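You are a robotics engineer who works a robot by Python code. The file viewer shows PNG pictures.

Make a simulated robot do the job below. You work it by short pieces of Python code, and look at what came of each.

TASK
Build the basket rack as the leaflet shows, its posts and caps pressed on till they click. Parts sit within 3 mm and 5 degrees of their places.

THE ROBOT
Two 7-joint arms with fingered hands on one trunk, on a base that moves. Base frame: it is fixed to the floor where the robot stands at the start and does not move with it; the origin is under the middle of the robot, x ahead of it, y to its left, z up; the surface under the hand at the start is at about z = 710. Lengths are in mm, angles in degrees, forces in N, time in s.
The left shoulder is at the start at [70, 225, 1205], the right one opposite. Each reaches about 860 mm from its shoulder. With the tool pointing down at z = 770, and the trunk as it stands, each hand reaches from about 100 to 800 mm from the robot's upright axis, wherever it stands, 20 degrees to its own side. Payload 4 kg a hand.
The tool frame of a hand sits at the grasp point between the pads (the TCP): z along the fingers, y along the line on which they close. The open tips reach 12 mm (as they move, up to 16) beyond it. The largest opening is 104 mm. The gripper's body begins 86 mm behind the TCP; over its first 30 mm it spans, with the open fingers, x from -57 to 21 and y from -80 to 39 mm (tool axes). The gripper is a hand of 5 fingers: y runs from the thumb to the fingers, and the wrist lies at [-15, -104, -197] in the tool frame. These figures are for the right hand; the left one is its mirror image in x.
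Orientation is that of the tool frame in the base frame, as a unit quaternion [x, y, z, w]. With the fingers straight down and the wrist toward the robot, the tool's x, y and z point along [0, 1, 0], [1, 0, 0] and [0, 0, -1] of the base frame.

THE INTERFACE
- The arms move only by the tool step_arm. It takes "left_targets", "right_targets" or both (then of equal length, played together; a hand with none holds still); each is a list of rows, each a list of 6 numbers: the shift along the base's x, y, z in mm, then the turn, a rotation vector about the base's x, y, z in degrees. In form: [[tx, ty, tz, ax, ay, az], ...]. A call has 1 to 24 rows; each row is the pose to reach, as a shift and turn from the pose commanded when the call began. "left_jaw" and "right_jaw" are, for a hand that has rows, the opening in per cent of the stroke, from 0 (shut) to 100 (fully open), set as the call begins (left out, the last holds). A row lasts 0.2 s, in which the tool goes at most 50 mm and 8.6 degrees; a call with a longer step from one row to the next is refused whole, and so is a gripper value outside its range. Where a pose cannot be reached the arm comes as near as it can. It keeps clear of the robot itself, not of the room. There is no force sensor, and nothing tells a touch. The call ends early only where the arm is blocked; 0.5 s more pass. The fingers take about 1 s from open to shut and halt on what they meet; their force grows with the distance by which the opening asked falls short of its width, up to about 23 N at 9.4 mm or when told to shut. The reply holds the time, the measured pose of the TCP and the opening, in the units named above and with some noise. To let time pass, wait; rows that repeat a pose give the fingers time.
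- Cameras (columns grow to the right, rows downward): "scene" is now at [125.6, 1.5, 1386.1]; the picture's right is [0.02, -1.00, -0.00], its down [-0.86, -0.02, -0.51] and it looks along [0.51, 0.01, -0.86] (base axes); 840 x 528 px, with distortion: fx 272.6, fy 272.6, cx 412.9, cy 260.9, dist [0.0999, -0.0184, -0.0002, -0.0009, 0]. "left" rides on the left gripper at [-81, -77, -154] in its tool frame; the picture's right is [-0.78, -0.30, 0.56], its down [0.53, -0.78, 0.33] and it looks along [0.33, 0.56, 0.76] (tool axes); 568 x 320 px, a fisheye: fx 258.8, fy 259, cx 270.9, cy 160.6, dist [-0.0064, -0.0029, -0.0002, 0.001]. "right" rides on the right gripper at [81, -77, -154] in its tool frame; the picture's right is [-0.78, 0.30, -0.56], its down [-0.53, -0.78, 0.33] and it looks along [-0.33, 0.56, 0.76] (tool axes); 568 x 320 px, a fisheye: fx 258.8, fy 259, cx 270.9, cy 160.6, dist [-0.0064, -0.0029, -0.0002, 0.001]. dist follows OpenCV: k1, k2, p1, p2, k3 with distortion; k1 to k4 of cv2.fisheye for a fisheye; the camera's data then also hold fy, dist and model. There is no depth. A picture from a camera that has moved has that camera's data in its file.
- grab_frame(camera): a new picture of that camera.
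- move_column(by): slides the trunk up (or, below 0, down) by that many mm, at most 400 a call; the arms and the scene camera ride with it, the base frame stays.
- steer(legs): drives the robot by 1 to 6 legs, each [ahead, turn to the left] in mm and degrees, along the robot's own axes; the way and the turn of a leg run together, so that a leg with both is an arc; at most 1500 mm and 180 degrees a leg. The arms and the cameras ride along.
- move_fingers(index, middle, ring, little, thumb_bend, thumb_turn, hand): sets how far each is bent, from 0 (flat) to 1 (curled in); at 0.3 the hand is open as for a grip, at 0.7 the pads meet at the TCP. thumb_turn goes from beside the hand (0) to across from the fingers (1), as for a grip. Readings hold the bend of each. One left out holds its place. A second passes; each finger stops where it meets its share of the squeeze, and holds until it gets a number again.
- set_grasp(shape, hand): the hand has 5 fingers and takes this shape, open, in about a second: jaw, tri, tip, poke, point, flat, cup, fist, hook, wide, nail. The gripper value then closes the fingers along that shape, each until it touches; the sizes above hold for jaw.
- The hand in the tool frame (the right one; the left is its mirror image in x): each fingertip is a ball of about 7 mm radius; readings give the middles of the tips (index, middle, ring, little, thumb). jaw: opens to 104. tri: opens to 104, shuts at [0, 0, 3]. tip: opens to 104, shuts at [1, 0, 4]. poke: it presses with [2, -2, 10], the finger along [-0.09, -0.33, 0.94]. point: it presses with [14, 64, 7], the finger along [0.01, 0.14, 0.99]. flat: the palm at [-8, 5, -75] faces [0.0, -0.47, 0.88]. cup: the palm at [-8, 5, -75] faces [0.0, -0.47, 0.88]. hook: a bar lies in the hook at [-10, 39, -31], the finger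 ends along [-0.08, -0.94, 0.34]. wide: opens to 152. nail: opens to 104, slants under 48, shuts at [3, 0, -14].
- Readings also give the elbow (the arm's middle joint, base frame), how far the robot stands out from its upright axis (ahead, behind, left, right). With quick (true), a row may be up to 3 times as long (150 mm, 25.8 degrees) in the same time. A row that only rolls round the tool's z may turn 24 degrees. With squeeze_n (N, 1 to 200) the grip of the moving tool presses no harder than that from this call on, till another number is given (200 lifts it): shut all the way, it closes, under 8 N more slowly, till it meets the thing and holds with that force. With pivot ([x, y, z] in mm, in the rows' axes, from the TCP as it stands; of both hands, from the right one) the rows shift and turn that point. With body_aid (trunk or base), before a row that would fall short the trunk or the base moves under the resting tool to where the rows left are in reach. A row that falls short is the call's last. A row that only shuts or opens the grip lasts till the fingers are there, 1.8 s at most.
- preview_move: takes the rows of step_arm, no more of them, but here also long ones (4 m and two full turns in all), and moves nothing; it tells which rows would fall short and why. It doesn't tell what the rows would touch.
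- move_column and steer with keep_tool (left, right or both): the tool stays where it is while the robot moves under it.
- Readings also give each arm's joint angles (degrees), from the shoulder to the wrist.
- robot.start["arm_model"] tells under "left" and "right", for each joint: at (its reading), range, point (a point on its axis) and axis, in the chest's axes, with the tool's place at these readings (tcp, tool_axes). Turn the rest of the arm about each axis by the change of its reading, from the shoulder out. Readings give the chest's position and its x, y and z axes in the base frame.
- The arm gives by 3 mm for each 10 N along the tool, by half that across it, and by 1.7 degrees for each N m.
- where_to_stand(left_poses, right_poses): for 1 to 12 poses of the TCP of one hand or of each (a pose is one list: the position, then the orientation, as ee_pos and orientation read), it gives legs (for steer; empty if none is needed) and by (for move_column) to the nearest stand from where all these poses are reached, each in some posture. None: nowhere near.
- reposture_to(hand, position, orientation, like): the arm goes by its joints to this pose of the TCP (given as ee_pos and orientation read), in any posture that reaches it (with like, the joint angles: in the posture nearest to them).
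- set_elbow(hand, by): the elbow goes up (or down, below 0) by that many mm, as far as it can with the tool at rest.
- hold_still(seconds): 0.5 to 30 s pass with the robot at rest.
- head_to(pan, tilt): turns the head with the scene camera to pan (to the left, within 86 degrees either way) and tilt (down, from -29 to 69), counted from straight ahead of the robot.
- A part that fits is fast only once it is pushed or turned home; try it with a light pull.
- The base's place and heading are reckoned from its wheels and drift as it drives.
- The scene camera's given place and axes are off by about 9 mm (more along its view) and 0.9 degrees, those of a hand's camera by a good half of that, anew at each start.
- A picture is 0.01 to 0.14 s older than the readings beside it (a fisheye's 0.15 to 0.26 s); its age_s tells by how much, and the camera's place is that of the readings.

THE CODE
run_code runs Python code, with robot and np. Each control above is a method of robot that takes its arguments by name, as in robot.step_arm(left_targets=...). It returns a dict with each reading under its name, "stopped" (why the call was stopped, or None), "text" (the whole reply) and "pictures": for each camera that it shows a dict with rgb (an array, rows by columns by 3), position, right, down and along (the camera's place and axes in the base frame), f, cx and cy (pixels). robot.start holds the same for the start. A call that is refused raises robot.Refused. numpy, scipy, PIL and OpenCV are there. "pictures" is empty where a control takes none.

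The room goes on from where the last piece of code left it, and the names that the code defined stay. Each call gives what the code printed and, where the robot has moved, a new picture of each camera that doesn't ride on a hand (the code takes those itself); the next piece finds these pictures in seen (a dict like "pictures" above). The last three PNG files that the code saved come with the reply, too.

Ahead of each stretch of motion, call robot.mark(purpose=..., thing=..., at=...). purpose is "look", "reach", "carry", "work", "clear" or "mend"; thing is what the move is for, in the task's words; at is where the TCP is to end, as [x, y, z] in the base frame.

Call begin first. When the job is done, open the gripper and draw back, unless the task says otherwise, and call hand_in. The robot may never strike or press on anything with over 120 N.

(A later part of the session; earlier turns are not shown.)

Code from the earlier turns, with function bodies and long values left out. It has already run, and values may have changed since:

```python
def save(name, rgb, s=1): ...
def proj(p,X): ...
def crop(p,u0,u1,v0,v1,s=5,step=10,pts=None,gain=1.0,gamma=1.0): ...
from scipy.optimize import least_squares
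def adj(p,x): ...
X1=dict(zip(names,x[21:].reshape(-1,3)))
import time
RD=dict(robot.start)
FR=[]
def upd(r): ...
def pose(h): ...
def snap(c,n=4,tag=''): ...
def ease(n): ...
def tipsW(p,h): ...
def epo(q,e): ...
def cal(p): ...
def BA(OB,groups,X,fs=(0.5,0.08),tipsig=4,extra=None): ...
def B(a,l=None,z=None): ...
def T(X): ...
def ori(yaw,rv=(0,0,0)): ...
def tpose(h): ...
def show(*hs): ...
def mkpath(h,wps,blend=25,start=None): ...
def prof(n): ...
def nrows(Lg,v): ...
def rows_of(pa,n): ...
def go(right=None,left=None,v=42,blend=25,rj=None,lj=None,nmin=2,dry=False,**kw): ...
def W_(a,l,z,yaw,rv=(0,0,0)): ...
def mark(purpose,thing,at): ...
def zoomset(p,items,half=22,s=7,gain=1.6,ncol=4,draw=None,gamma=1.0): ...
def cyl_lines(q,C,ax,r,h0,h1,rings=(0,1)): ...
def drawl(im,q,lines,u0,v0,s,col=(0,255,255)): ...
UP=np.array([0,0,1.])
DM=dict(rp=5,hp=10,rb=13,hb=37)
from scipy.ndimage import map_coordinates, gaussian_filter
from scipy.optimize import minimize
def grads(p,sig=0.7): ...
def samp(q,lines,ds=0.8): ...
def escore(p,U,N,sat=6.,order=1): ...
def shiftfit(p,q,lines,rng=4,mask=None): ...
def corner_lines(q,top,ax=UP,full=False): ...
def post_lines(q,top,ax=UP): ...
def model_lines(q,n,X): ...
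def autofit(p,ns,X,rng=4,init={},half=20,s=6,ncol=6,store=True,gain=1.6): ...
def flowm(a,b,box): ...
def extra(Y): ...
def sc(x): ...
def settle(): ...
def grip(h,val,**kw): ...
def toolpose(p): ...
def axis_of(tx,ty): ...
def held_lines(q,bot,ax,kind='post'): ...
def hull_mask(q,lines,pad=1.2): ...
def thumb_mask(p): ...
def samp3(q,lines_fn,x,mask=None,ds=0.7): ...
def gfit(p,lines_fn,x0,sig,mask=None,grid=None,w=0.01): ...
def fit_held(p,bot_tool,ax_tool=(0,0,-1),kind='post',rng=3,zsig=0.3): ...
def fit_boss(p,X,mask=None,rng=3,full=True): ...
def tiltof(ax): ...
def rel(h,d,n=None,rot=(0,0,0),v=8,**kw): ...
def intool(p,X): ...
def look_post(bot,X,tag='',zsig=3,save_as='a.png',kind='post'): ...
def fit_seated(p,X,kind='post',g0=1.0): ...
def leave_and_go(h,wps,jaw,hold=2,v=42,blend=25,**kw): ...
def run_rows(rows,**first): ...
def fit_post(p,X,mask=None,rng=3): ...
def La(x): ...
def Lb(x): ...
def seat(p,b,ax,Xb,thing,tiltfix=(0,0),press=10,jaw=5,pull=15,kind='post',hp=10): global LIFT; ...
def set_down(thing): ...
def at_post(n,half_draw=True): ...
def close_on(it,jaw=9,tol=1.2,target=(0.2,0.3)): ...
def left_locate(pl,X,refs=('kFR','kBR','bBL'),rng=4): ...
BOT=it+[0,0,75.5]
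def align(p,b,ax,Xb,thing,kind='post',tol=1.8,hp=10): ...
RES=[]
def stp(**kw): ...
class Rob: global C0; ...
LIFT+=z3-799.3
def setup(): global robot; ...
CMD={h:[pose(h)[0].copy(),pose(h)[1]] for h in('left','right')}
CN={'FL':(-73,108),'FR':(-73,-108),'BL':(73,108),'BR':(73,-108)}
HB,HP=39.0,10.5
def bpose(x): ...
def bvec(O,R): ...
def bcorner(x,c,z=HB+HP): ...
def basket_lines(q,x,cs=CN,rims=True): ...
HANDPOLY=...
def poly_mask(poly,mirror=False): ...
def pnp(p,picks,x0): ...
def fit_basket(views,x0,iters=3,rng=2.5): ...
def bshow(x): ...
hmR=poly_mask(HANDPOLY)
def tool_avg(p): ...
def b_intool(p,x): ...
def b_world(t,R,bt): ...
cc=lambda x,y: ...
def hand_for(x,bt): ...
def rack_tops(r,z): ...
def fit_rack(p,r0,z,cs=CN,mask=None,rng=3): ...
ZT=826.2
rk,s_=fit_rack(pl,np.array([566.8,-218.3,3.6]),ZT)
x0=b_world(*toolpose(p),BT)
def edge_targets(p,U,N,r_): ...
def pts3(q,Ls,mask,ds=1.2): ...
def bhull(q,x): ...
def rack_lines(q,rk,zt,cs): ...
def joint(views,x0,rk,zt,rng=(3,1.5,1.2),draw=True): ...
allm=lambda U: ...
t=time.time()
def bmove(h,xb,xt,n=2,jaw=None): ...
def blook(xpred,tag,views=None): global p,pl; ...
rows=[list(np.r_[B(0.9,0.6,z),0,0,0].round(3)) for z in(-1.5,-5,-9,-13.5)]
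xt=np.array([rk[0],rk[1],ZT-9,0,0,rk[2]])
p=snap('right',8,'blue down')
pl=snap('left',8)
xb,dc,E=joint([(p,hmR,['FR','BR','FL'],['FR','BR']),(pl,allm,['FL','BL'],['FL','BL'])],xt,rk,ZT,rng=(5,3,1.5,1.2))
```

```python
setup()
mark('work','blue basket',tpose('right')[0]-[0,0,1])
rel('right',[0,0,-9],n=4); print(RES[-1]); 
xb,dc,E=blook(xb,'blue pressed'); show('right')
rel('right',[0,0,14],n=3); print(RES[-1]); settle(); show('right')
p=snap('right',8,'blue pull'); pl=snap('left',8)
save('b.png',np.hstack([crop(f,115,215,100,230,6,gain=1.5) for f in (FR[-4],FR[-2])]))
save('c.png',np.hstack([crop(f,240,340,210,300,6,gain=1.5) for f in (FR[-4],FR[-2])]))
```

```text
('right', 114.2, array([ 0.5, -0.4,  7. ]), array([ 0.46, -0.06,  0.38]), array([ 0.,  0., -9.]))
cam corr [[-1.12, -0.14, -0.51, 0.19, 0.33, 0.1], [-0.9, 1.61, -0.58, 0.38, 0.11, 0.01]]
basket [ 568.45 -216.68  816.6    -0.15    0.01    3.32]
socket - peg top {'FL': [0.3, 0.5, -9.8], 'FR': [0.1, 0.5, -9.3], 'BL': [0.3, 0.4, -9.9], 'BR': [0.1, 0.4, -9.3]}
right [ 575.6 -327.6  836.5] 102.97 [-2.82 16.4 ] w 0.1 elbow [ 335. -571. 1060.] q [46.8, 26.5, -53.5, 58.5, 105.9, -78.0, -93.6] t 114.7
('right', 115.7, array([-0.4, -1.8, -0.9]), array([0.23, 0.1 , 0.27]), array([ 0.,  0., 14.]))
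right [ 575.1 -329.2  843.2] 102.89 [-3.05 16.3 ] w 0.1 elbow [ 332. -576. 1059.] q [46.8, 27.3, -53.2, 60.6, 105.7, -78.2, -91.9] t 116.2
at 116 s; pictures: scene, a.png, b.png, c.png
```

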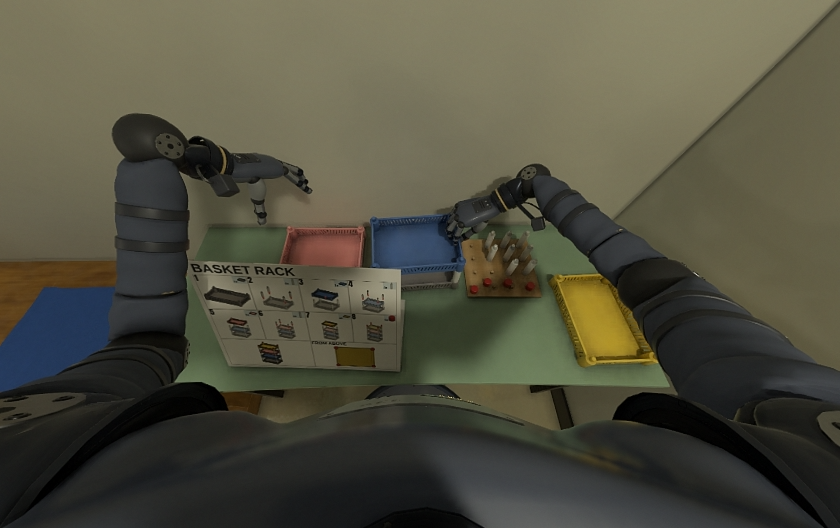

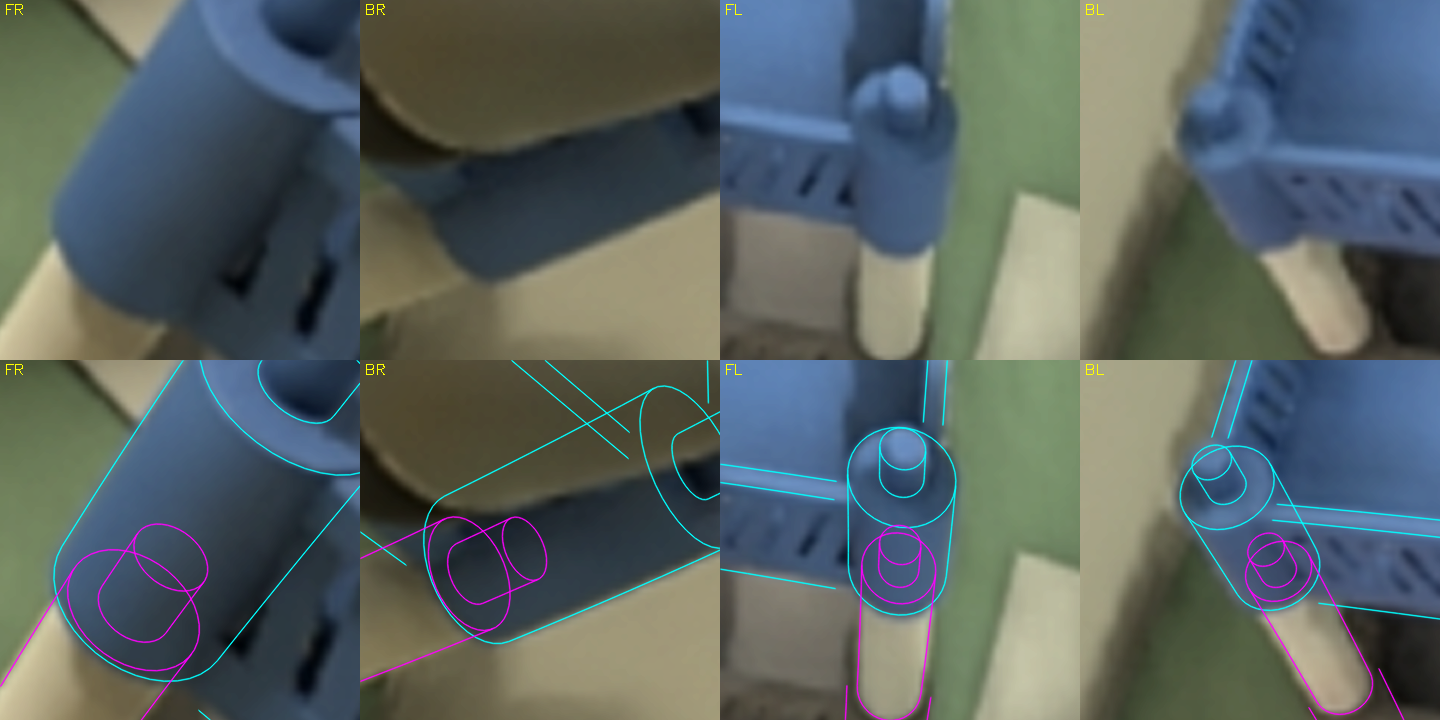

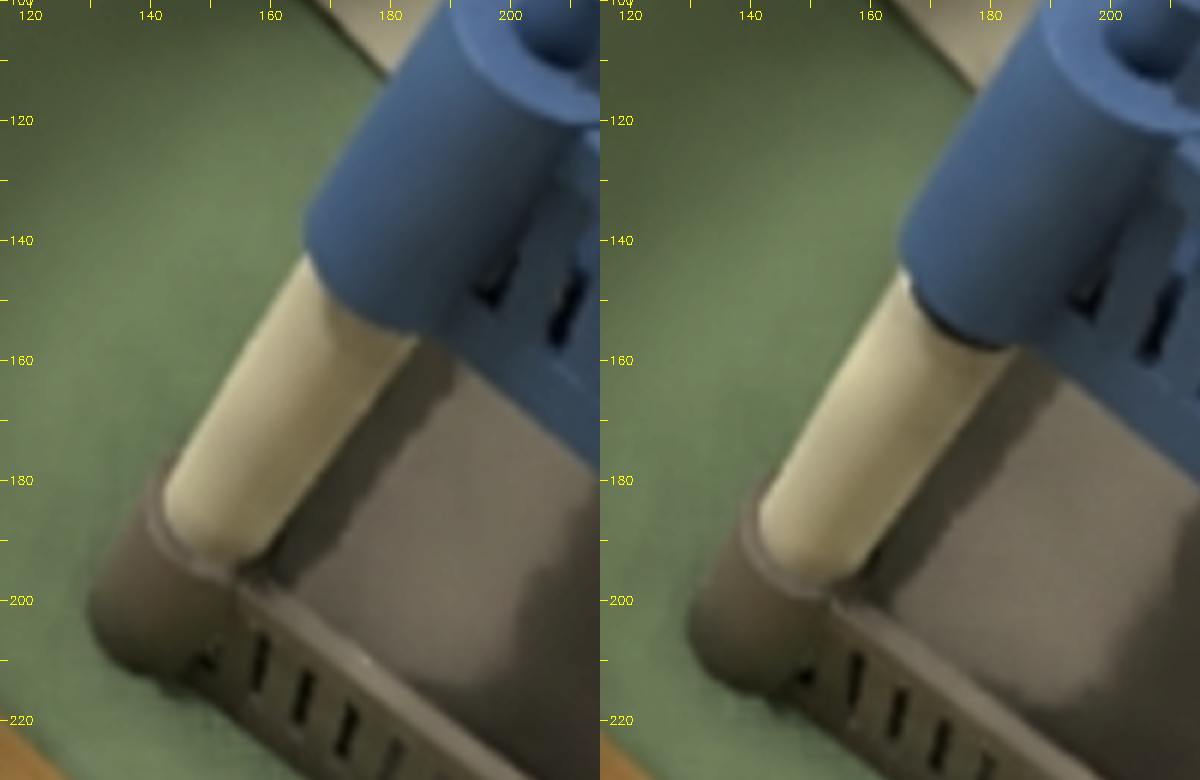

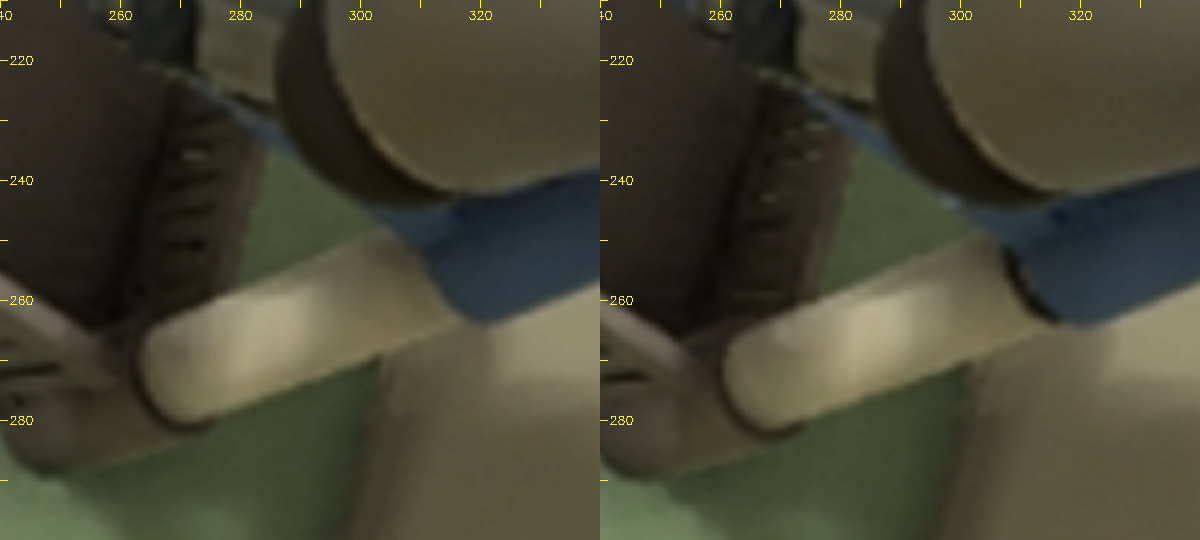

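```python
setup()
mark('work','blue basket',[575.6,-327.6,836])
rel('right',[0,0,-8],n=2); c=tpose('right')[0]; R_=pose('right')[1]; g=T(X1['p11'])
mark('clear','blue basket',[c[0],c[1],895])
leave_and_go('right',[(B(c[0],c[1]-3,897),R_),W_(g[0],g[1]+15,897,62),W_(g[0]-.3,g[1]-.3,845,45)],40,hold=3,v=35,blend=[12,25])
mark('reach','post 5',[g[0],g[1],768])
upd(robot.set_grasp(shape='tri',hand='right')); p=snap('right',8,'over p11'); pl=snap('left',8); show('right')
x0=np.array([rk[0],rk[1],816.6,0,0,rk[2]])
xb,dc,E=joint([(p,hmR,['FR','FL'],['FR']),(pl,allm,['FL','BL'],['FL','BL'])],x0,rk,ZT,rng=(4,2,1.2))
save('b.png',crop(p,60,460,0,320,3,gain=1.4,step=20))
```

```text
right [ 588.1 -446.8  842.8] 45.49 [-0.38  0.25] w 96.9 elbow [ 254. -678. 1089.] q [40.9, 50.2, -57.5, 90.7, 72.5, -47.1, -19.2] t 122.8
cam corr [[-0.82, 0.68, -0.5, -0.07, 0.16, 0.39], [-4.61, 0.47, -0.59, 0.28, 0.29, 0.22]]
basket [ 568.25 -214.49  817.09    1.25    0.33    3.38]
socket - peg top {'FL': [-0.0, 2.6, -6.4], 'FR': [-0.0, 2.7, -11.2], 'BL': [-0.0, 2.6, -7.0], 'BR': [-0.0, 2.7, -11.8]}
at 135 s; pictures: scene, a.png, b.png
```

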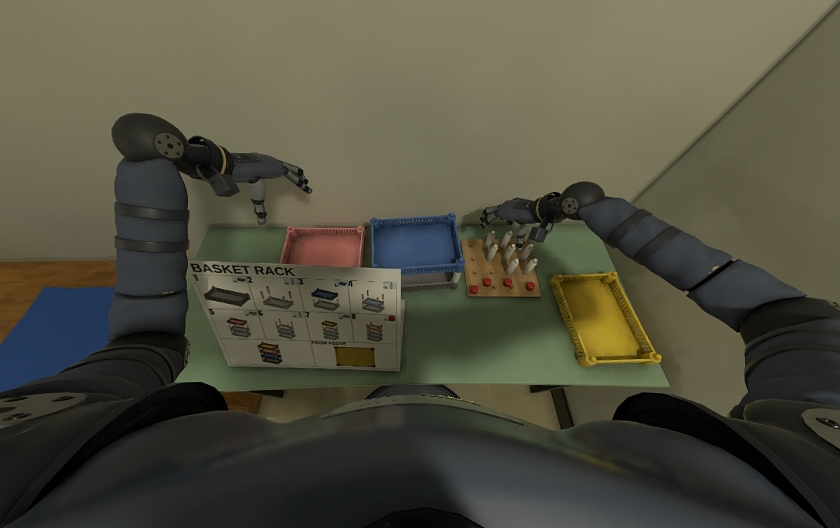

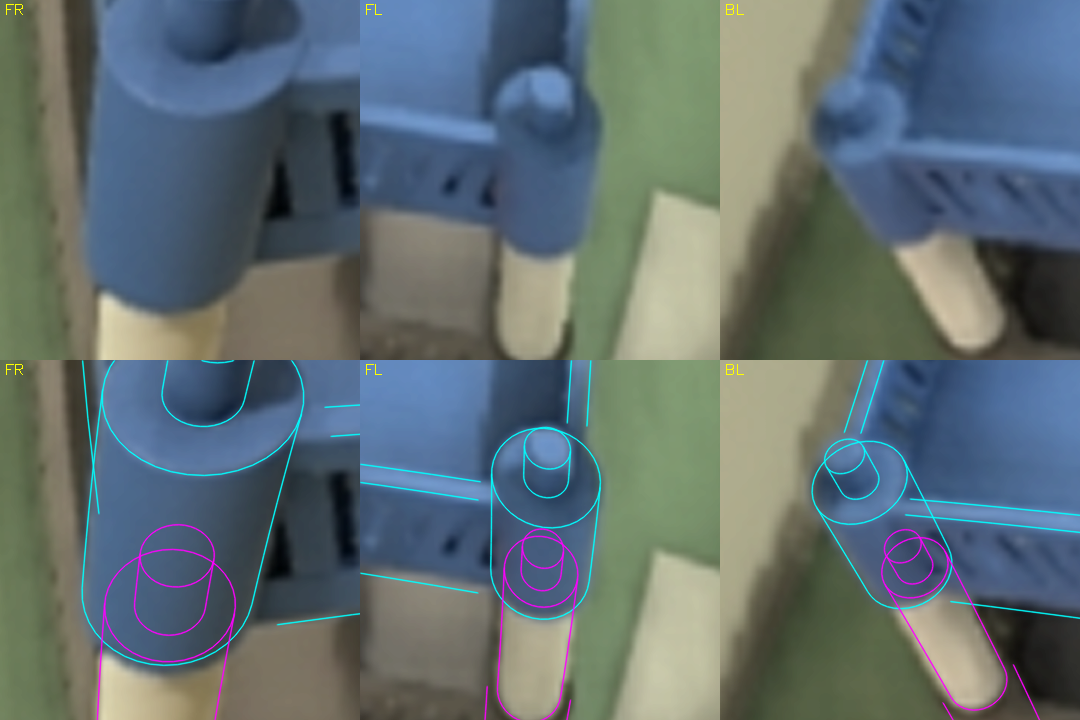

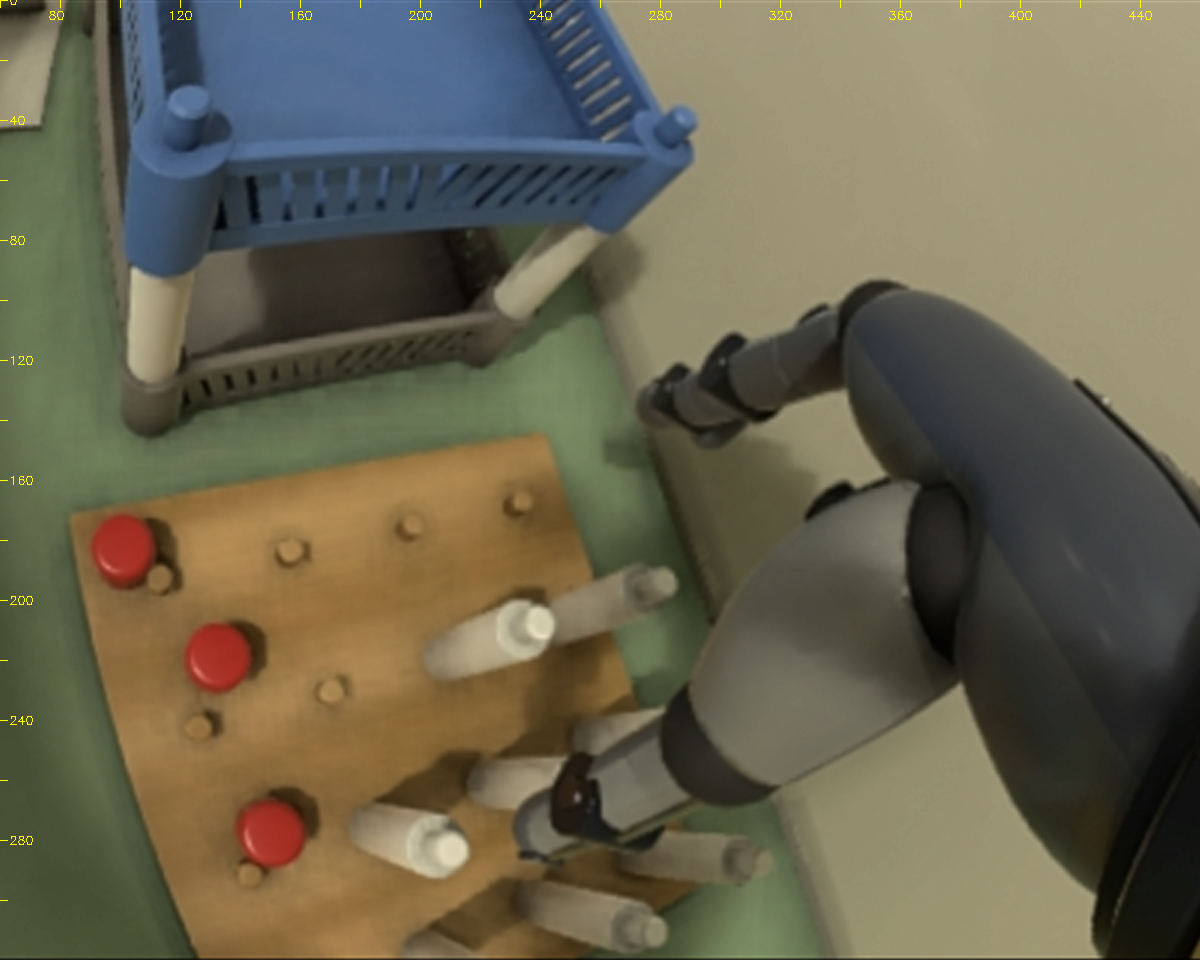

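```python
setup()
def rack_left(pl,rk,ztop,cs=('FL','BL'),refs=('kFR','kBR')):
    bias=np.mean([fit_boss(pl,X1[n],full=False)[0]-X1[n] for n in refs],0) if refs else np.zeros(3)
    q=cal(pl); f=lambda r:sum([corner_lines(q,rack_tops(r,ztop)[c],full=True) for c in cs],[])
    r,s_=gfit(pl,f,rk+np.r_[T(bias)[:2],0],[10,10,3],None,grid=((0,1),3,1.0)); r[:2]-=T(bias)[:2]; print('rack by left cam',r.round(2),'%.2f'%s_); return r
Z2=865.7
r2=rack_left(pl,rk,Z2)
print([T(fit_boss(p,rack_tops(r2,Z2)[c])[0]-rack_tops(r2,Z2)[c]).round(1) for c in('FR','BR')])
go(right=[W_(g[0]-.3,g[1]-.3,822,45)],rj=32,nmin=4); print(RD['right_gripper_width'])
if RD['right_gripper_width']<45:
    go(right=[W_(g[0]-.3,g[1]-.3,768,45)],v=25)
    p,it=at_post('p11')
```

```text
rack by left cam [ 568.47 -216.89    3.89] 0.99
[array([-1.3,  1.3,  0. ]), array([-0.5,  0.4,  0. ])]
37.2
right [ 587.2 -445.8  768.8] 45.01 [ 0.06 -0.32] w 34.2 elbow [ 256. -654. 1061.] q [36.2, 44.9, -58.9, 80.6, 72.2, -39.6, -26.4] t 139.9
p11 [ 585.3 -447.7  795.7] pred [ 587.6 -447.7  795.7] in tool [  0.46   0.13 -27.53] score 1.24
at 140 s; pictures: scene, b.png
```

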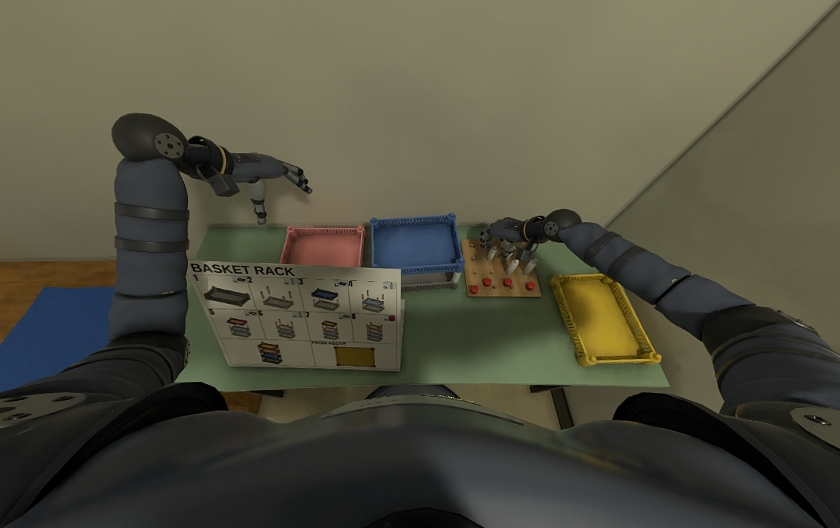

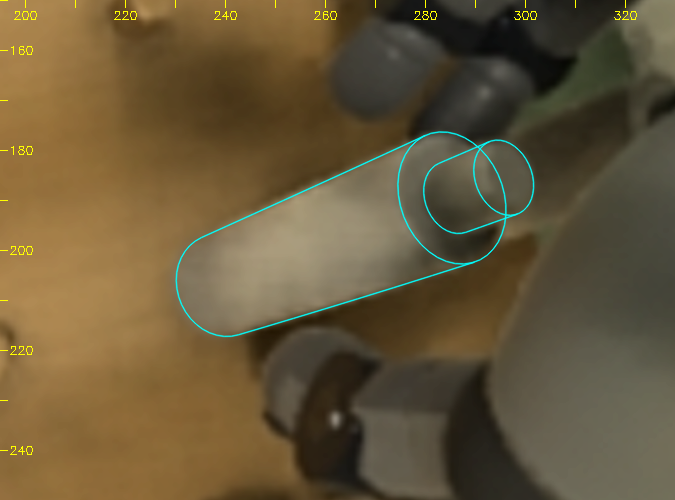

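```python
setup()
def carry_post(it,X,yaw,thing,zc,via=None,v=40):
    global BOT
    it=close_on(it); BOT=it+[0,0,75.5]; c=tpose('right')[0]; g=T(X); zh=g[2]+BOT[2]+7
    d=np.r_[c[:2]-g[:2],0]; d/=np.linalg.norm(d)
    wps=[W_(c[0],c[1],zc,45)]+([W_(*via)] if via else [])+[W_(g[0]+6*d[0],g[1]+6*d[1],max(zh+14,zc-6),yaw),W_(g[0],g[1],zh,yaw)]
    mark('carry',thing,[g[0],g[1],zh])
    go(right=wps,blend=[35]+([50] if via else [])+[14],v=v); settle(); show('right')
    return look_post(BOT,X,'hover '+thing,zsig=0.3)
X=rack_tops(r2,Z2)['FL']
p,b,ax,Xb=carry_post(it,X,95,'post 5',936,via=(560,-260,936,78))
```

```text
right [ 587.3 -445.9  768.9] 45.01 [ 0.06 -0.32] w 10.6 elbow [ 256. -655. 1063.] q [36.2, 44.9, -58.9, 80.6, 72.2, -39.6, -26.4] t 141.2
right [ 490.6 -118.3  920.5] 95.38 [-0.23  0.03] w 9.7 elbow [ 380. -498. 1079.] q [55.7, 13.5, -70.7, 91.7, 74.6, -66.9, -30.2] t 145.4
hover post 5 foot [ 487.9  -119.06  872.79] in tool [ 1.22 -1.2  48.02] tilt [0.9 1. ] boss [ 488.33 -112.64  865.7 ] foot-seat [-0.42 -6.41 17.09] scores 1.45 0.95
at 145 s; pictures: scene, a.png
```

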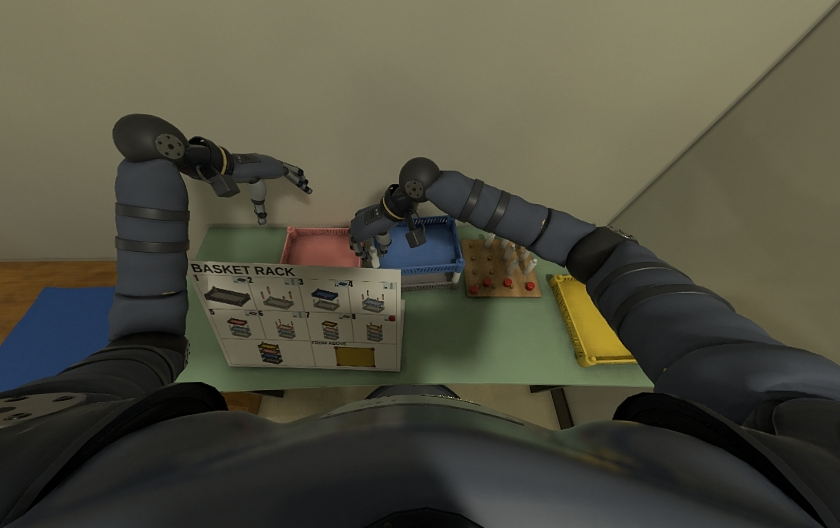

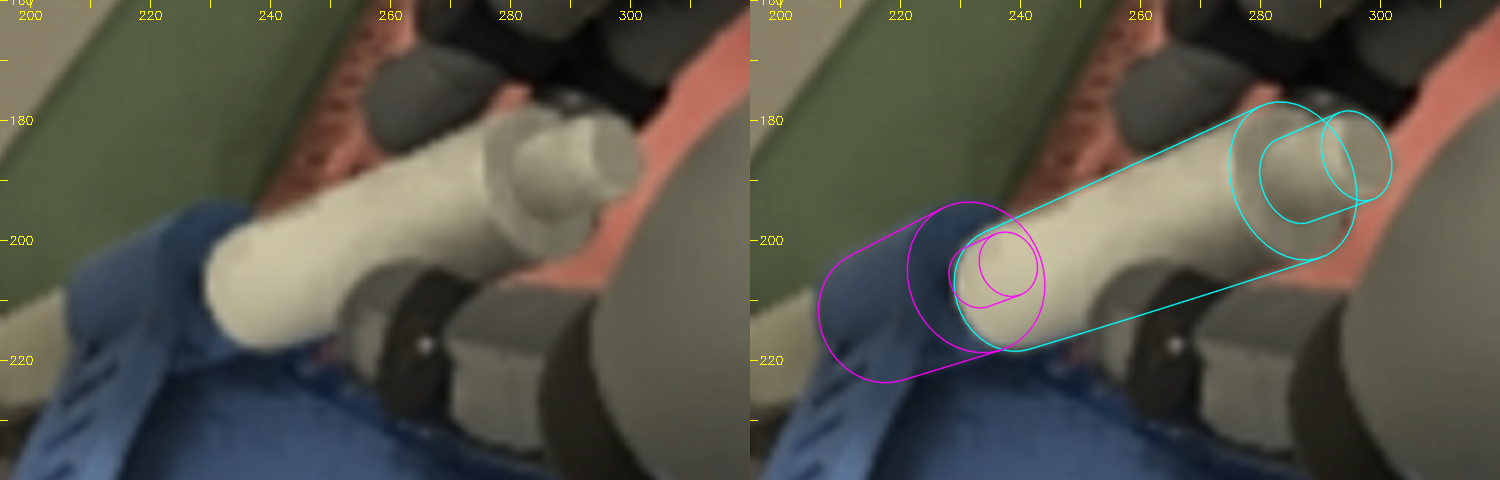

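```python
setup()
for r_ in RES[5:]: print(r_[1:])
p,b,ax,Xb=align(p,b,ax,Xb,'post 5'); print(RES[-1][1:])
if np.linalg.norm((Xb-b)[:2])<1.8: ok=seat(p,b,ax,Xb,'post 5',pull=17)
show('right')
for r_ in RES[-3:]: print(r_[1:])
pl=snap('left',8)
save('c.png',np.hstack([crop(f,420,480,50,165,7,gain=1.5) for f in (FR[63],pl)]))
print([(f['id'],f['cam'],f['tag']) for f in FR[58:]])
```

```text
(111.1, array([ 1.4, -2.7, -2.2]), array([0.14, 0.09, 0.41]), array([-1.,  1., -5.]))
(112.7, array([ 0. , -1. , -0.9]), array([0.23, 0.1 , 0.27]), array([  1.,   1., -14.]))
(114.2, array([ 0.5, -0.4,  7. ]), array([ 0.46, -0.06,  0.38]), array([ 0.,  0., -9.]))
(115.7, array([-0.4, -1.8, -0.9]), array([0.23, 0.1 , 0.27]), array([ 0.,  0., 14.]))
(116.8, array([ 0.2, -0.9,  3. ]), array([0.36, 0.08, 0.3 ]), array([ 0.,  0., -8.]))
(121.9, array([1. , 0.3, 0.9]), array([0.33, 0.21, 0.63]), array([  12., -120.,    6.]))
(138.2, array([ 0. , -2.3, -0.2]), array([0.42, 0.14, 0.2 ]), array([ -1.,  -1., -21.]))
(139.4, array([-0.1, -0.2,  0.5]), array([0.17, 0.18, 0.21]), array([  1.,   3., -53.]))
(141.2, array([-0. , -0.1,  0.7]), array([0.1 , 0.08, 0.21]), array([0., 0., 0.]))
(144.9, array([ 0.5, -2.9,  0.1]), array([0.02, 0.24, 0.01]), array([-99., 332., 152.]))
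aligned foot [ 488.24 -114.51  868.15] in tool [ 1.37 -1.99 47.99] tilt [1.4 2.1] boss [ 487.77 -116.06  865.7 ] foot-seat [ 0.47  1.54 12.45] scores 1.41 0.92
(146.3, array([-0. , -1.4,  1.4]), array([-0.07,  0.37,  0.59]), array([ 0.,  6., -3.]))
lowered: above seat by 0.7
pressed: above seat by -1.9 w 10.1
pulled: above seat by 3.9
lift 5.8 gap 0.22 score 3.20 [ 486.5 -109.5    0. ]
right [ 488.8 -110.3  909.8] 95.27 [-0.11  0.02] w 10.1 elbow [ 376. -490. 1071.] q [54.8, 12.4, -71.2, 90.7, 73.4, -66.1, -30.4] t 151.7
(148.1, array([-0.1,  1.1,  2.2]), array([0.  , 0.13, 0.59]), array([ -0.,  -2., -12.]))
(149.6, array([ 0.9, -0.4,  9.6]), array([ 0.55, -0.07,  0.59]), array([  0.,   0., -10.]))
(151.2, array([ 0.6, -1.2, -1.4]), array([0.02, 0.24, 0.48]), array([ 0.,  0., 17.]))
[(58, 'left', ''), (59, 'right', 'blue down'), (60, 'left', ''), (61, 'right', 'blue pressed'), (62, 'left', ''), (63, 'right', 'blue pull'), (64, 'left', ''), (65, 'right', 'over p11'), (66, 'left', ''), (67, 'right', 'at p11'), (68, 'right', 'hover post 5'), (69, 'right', 'aligned'), (70, 'right', 'pull'), (71, 'left', '')]
at 152 s; pictures: scene, b.png, a.png, c.png
```

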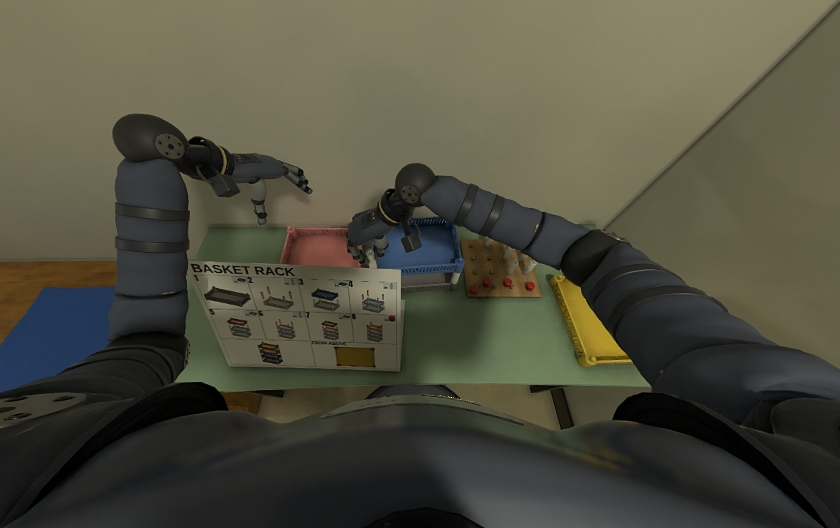

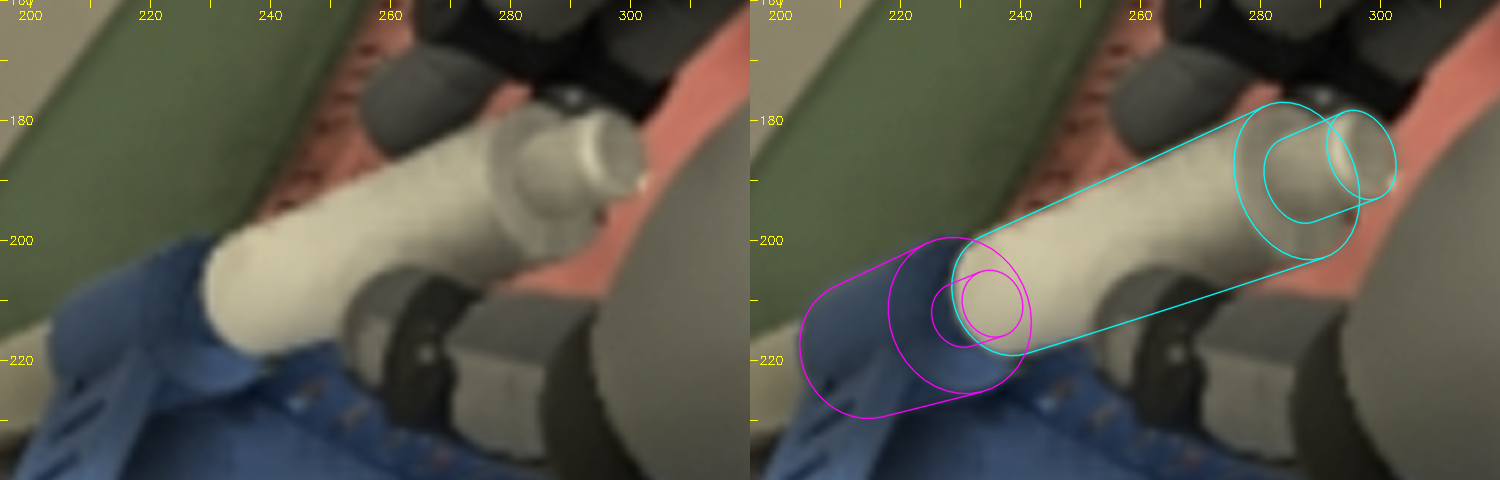

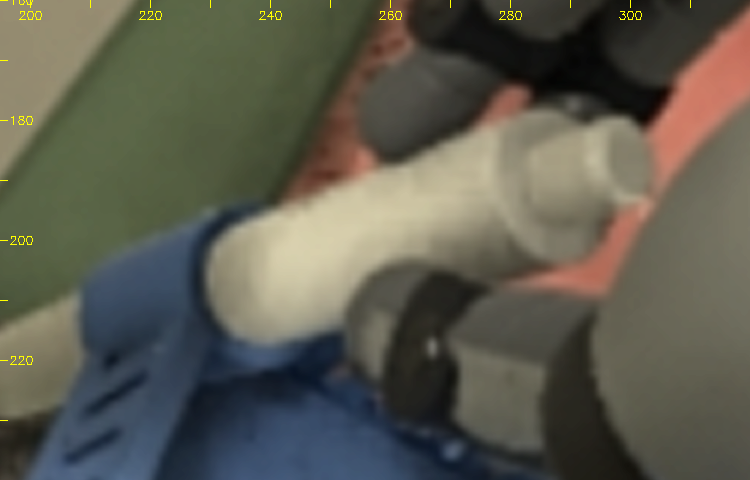

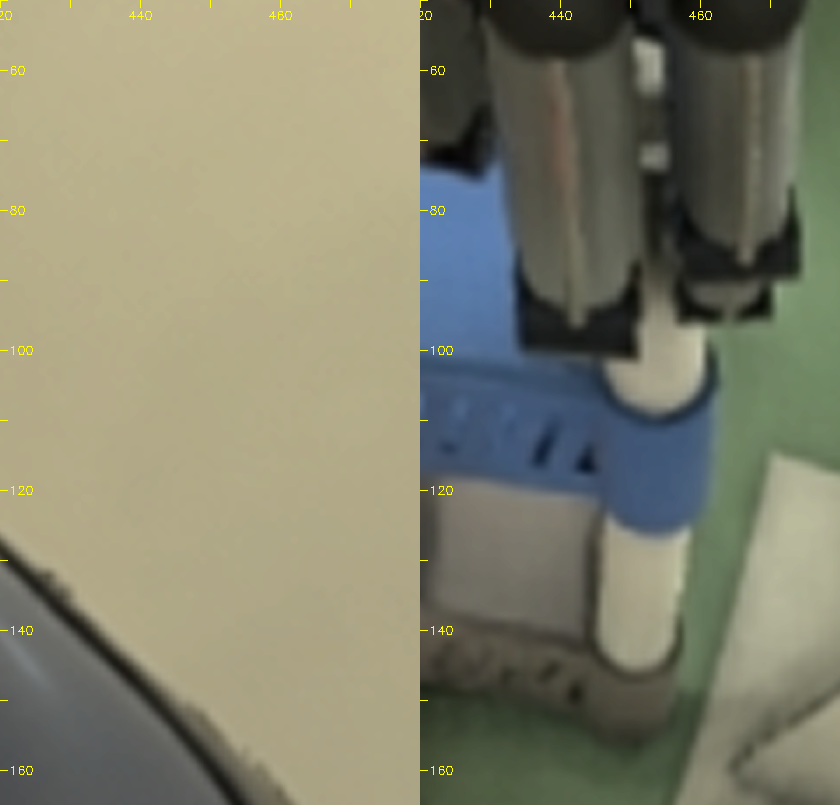

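```python
setup()
def stack_gap(p,X,zup,dz0=0,mask=None):
    """upper boss (peg top zup) against the post and boss below it; returns how far the upper boss is lifted"""
    q=cal(p); m=mask or allm
    LA=lambda x:cyl_lines(q,np.r_[x[:2],zup+x[2]],UP,DM['rb'],-HP-HB+.5,-HP,rings=(0,))
    LB=lambda x:cyl_lines(q,np.r_[x[:2],zup-HP-HB-65],UP,DM['rq'],0,50,rings=(0,))+cyl_lines(q,np.r_[x[:2],zup-HP-HB-65],UP,DM['rb'],-HB+.5,0,rings=(0,))
    x0=np.r_[X[:2],dz0]; A=samp3(q,LA,x0,m); Bb=samp3(q,LB,x0,m); cost=lambda x:-escore(p,*A(x),order=3)-escore(p,*Bb(x),order=3)
    st=min([x0+[a,b,c] for a in(-3,-1.5,0,1.5,3) for b in(-3,-1.5,0,1.5,3) for c in(-2,0,2,4)],key=cost)
    s_=minimize(cost,st,method='Nelder-Mead',options=dict(initial_simplex=np.vstack([st,st+0.6*np.eye(3)]),xatol=0.03,fatol=1e-4)); return T(np.r_[s_.x[:2],0])[:2].round(1),round(s_.x[2],2),round(-s_.fun,2)
for i in(60,62,66,71): print(i,stack_gap(FR[i],B(489,-112,0),Z2),stack_gap(FR[i],B(635,-104,0),Z2))
MEAN={'right':B(0.4,-1.2,-0.2),'left':np.zeros(3)}
def nominal(h): return CMD[h][0]+MEAN[h],pose(h)[1]
def mkpath(h,wps,blend=25,start=None,_mk=mkpath if not hasattr(mkpath,'wrapped') else mkpath.wrapped):
    return _mk(h,wps,blend,start or nominal(h))
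def off(h='right'): return T(pose(h)[0]-CMD[h][0]-MEAN[h])
def align(p,b,ax,Xb,thing,kind='post',tol=2.2):
    for k in range(3):
        e=T(Xb-b)
        if np.linalg.norm(e[:2])<tol: break
        bt=intool(p,b); e[:2]+=0.6*off()[:2]
        dz=min(0,e[2]+4); mark('carry',thing,T(toolpose(p)[0])+[e[0],e[1],dz])
        rel('right',[e[0],e[1],dz],n=2); settle()
        p,b,ax,Xb=look_post(bt,Xb,'aligned',zsig=0.3,save_as='b.png',kind=kind)
    return p,b,ax,Xb
def seat(p,b,ax,Xb,thing,tiltfix=(0,0),press=10,jaw=5,pull=17,kind='post',hp=10):
    global LIFT
    t,R=toolpose(p); e=T(Xb-b); dz=e[2]-hp; e[:2]+=0.6*off()[:2]
    z_h=tpose('right')[0][2]; z_seat=z_h+dz; rv=B(tiltfix[1],-tiltfix[0],0)
    mark('work',thing,T(t)+[e[0],e[1],dz])
    rows=[list(np.r_[B(e[0],e[1],z),rv].round(3)) for z in (min(-1,(dz+hp)*.4),dz+hp-1,dz*.5+(hp+dz)*.5-1,dz)]
    robot.step_arm(right_targets=rows,pivot=(b-t).round(1).tolist())
    z1=tpose('right')[0][2]; print('lowered: above seat by %.1f'%(z1-z_seat),'off',off().round(1))
    if z1-z_seat>5: return False
    robot.step_arm(right_targets=[[0,0,0,0,0,0]]+[[0,0,-press*k/4,0,0,0] for k in(1,2,3,4)],right_jaw=jaw)
    z2=tpose('right')[0][2]; print('pressed: above seat by %.1f'%(z2-z_seat),'w',RD['right_gripper_width'],'off',off().round(1))
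    rel('right',[0,0,off()[2]+6],n=3); settle(); z3=tpose('right')[0][2]; LIFT=z3-z2
    pp=snap('right',8,'pull'); x,s_=fit_seated(pp,Xb+[0,0,LIFT-1.5],kind); print('lift %.1f gap %.2f score %.2f'%(LIFT,x[2],s_),T(np.r_[x[:2],0]).round(1),'off',off().round(1))
    save('a.png',crop(pp,195,320,160,240,6,gain=1.5)); return True
def fetch_post(n,thing,last,yaw,zc,via=None):
    set_down(last); c=tpose('right')[0]; g=T(X1[n]); mark('reach',thing,[g[0],g[1],768])
    wps=[W_(c[0],c[1],zc,yaw)]+([W_(*via)] if via else [])+[W_(g[0]-.3,g[1]-.3,zc-10,45),W_(g[0]-.3,g[1]-.3,768,45)]
    leave_and_go('right',wps,32,v=42,blend=[12]+([50] if via else [])+[35])
    return at_post(n)
p,it=fetch_post('p21','post 6','post 5',95,962,via=(570,-270,962,70)); pl=snap('left',8); r2=rack_left(pl,r2+[0,3,0],Z2,cs=('BL',))
```

```text
60 (array([ 488.3, -113.3]), np.float64(1.94), np.float64(2.33)) (array([ 634.1, -105.1]), np.float64(1.93), np.float64(2.39))
62 (array([ 489.1, -111.8]), np.float64(1.27), np.float64(2.4)) (array([ 635.4, -102.8]), np.float64(1.87), np.float64(2.37))
66 (array([ 487.5, -112.4]), np.float64(2.04), np.float64(2.34)) (array([ 633.8, -103.3]), np.float64(2.38), np.float64(2.49))
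71 (array([ 484.9, -111.3]), np.float64(4.18), np.float64(2.36)) (array([ 631.2, -100.9]), np.float64(2.28), np.float64(2.46))
right [ 636.3 -446.1  767.1] 45.01 [-0.1   0.06] w 34.5 elbow [ 293. -626. 1054.] q [41.2, 37.2, -57.4, 67.0, 77.4, -42.4, -35.6] t 158.8
p21 [ 635.7 -448.1  795.7] pred [ 635.4 -448.4  795.7] in tool [ -0.23  -1.97 -28.03] score 1.08
rack by left cam [ 568.8  -215.44    4.01] 0.90
at 159 s; pictures: scene, b.png
```

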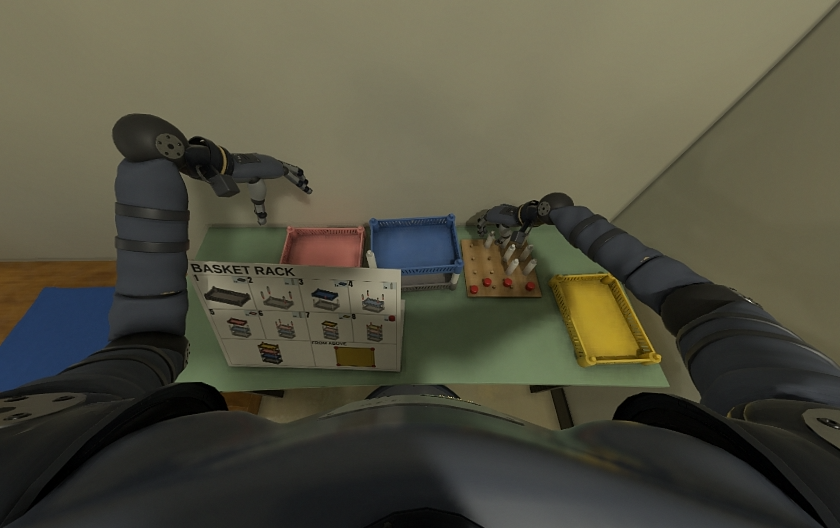

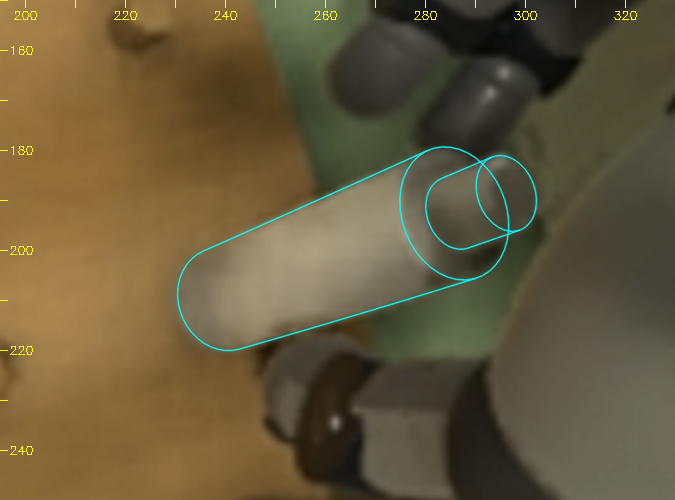

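```python
setup()
X=rack_tops(r2,Z2)['BL']
p,b,ax,Xb=carry_post(it,X,55,'post 6',936)
print(off().round(1))
```

```text
centring by [-1.3 -1.9  0. ]
right [ 634.9 -447.2  768. ] 45.01 [-0.1   0.06] w 12.6 elbow [ 289. -623. 1058.] q [41.0, 37.7, -57.4, 67.6, 77.4, -42.4, -35.5] t 161.2
right [ 636.1 -102.   920.5] 54.29 [ 0.04 -0.16] w 12.9 elbow [ 401. -443. 1094.] q [59.7, 3.6, -67.2, 70.0, 53.4, -59.6, 1.6] t 165.3
hover post 6 foot [ 633.52 -102.73  873.12] in tool [ 2.14 -1.18 47.48] tilt [3.5 1.5] boss [ 632.58 -102.6   865.7 ] foot-seat [ 0.94 -0.13 17.42] scores 1.50 0.97
[2.  0.6 0.3]
at 165 s; pictures: scene, a.png
```

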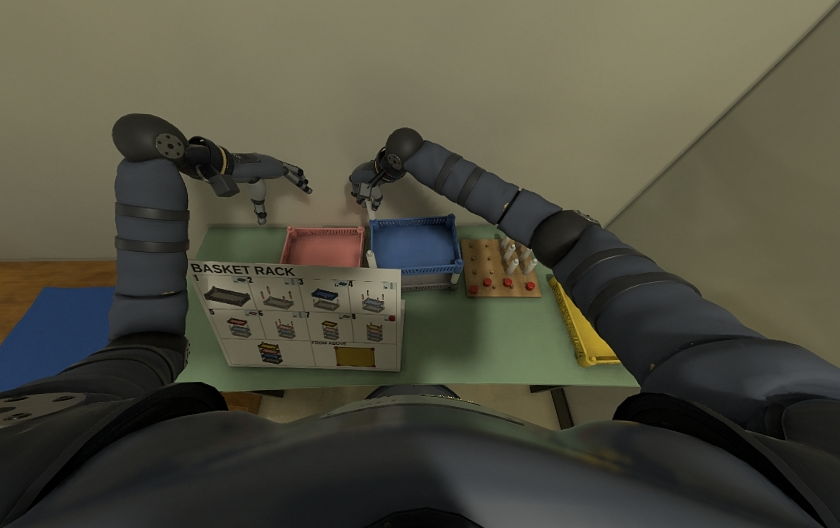

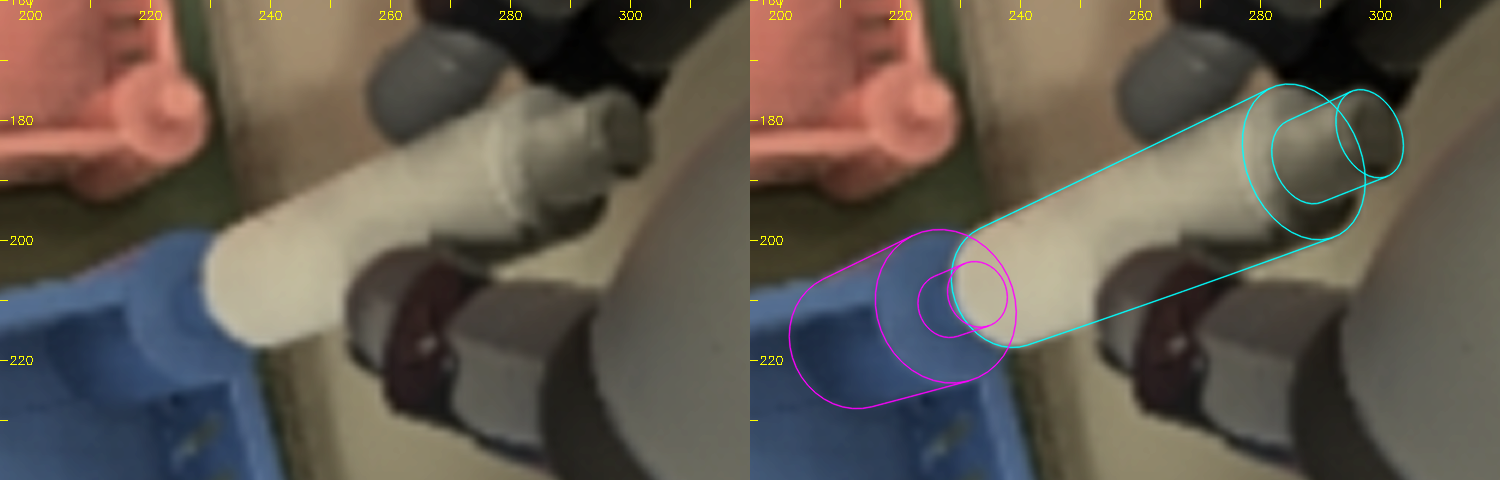

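```python
setup()
ok=seat(p,b,ax,Xb,'post 6',tiltfix=(2.3,1.2)); show('right')
pl=snap('left',8); print(stack_gap(pl,B(487,-111,0),Z2),stack_gap(pl,B(633,-102,0),Z2))
```

```text
lowered: above seat by 2.4 off [ 0.1 -0.4  2.7]
pressed: above seat by -0.4 w 12.3 off [0.6 0.4 9.9]
lift 6.9 gap 1.26 score 2.67 [ 633.6 -102.5    0. ] off [ 0.6 -1.8  0.9]
right [ 633.  -104.9  909.6] 54.65 [2.26 1.24] w 10.3 elbow [ 389. -449. 1083.] q [57.4, 5.1, -67.4, 72.2, 50.8, -56.5, 1.7] t 169.6
(array([ 489.4, -108.2]), np.float64(2.09), np.float64(2.4)) (array([ 635.9, -101.2]), np.float64(5.88), np.float64(2.46))
at 170 s; pictures: scene, a.png
```

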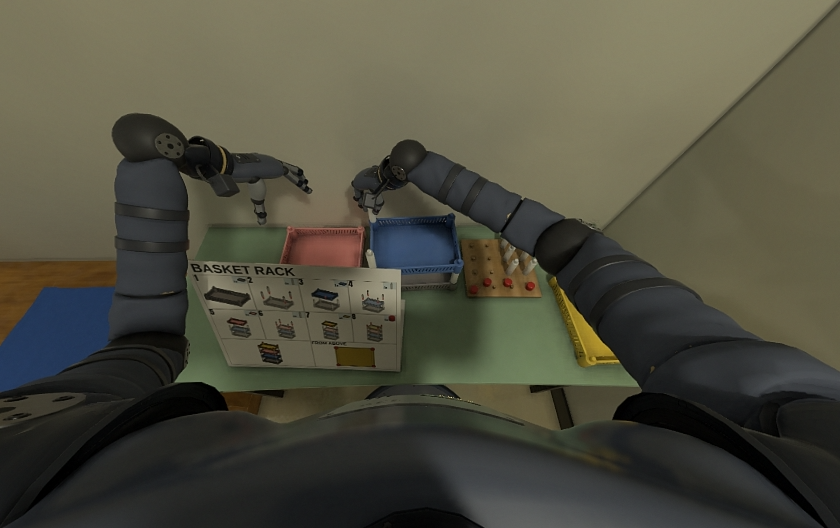

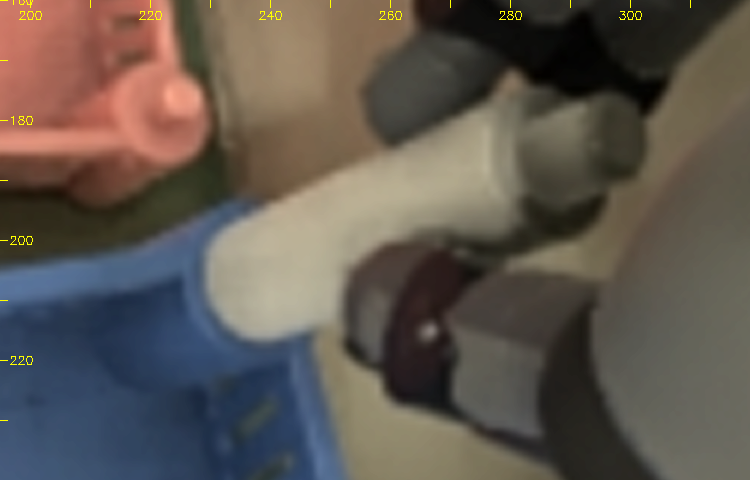

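```python
setup()
p,it=fetch_post('p02','post 7','post 6',55,962); pl=snap('left',8)
print(stack_gap(pl,B(489,-108,0),Z2),stack_gap(pl,B(635,-101,0),Z2))
def rack_from_left(pl,FL,BL,zup,refs=('kFR','kBR')):
    bias=T(np.mean([fit_boss(pl,X1[n],full=False)[0]-X1[n] for n in refs],0))[:2] if refs else np.zeros(2)
    a=stack_gap(pl,FL,zup); b_=stack_gap(pl,BL,zup); f,k=a[0]-bias,b_[0]-bias; d=k-f; yaw=np.arctan2(d[1],d[0])
    r=np.r_[(f+k)/2+108*np.array([np.sin(yaw),-np.cos(yaw)]),np.degrees(yaw)]; print('rack',r.round(2),'gaps',a[1],b_[1]); return r
r2=rack_from_left(pl,B(489,-108,0),B(635,-101,0),Z2)
if np.abs(it[:2]).max()<4:
    p,b,ax,Xb=carry_post(it,rack_tops(r2,Z2)['BR'],22,'post 7',936)
```

```text
right [ 538.3 -498.7  767.4] 44.77 [0. 0.] w 32.6 elbow [ 214. -695. 1086.] q [30.1, 55.0, -57.8, 87.4, 78.2, -35.2, -30.7] t 176.0
p02 [ 537.1 -496.9  795.7] pred [ 538.8 -496.8  795.7] in tool [  1.45  -0.77 -28.95] score 1.24
(array([ 488.1, -107.5]), np.float64(3.72), np.float64(2.44)) (array([ 634.5, -100.6]), np.float64(1.39), np.float64(2.49))
rack [ 566.71 -212.13    2.7 ] gaps 3.72 1.39
centring by [-1.6  0.1  0. ]
right [ 538.  -497.   767.4] 44.77 [0. 0.] w 14.1 elbow [ 210. -696. 1087.] q [29.9, 55.3, -57.8, 88.0, 77.9, -35.1, -30.3] t 178.1
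right [ 644.5 -319.9  918.1] 21.96 [-0.08  0.08] w 12.8 elbow [ 336. -592. 1077.] q [50.4, 30.8, -58.5, 93.9, 39.9, -66.2, 28.9] t 181.4
hover post 7 foot [ 644.4  -319.61  873.36] in tool [-0.11 -0.01 46.62] tilt [1.9 0.2] boss [ 647.6  -318.04  865.7 ] foot-seat [-3.21 -1.57 17.66] scores 1.49 0.82
at 181 s; pictures: scene, b.png, a.png
```

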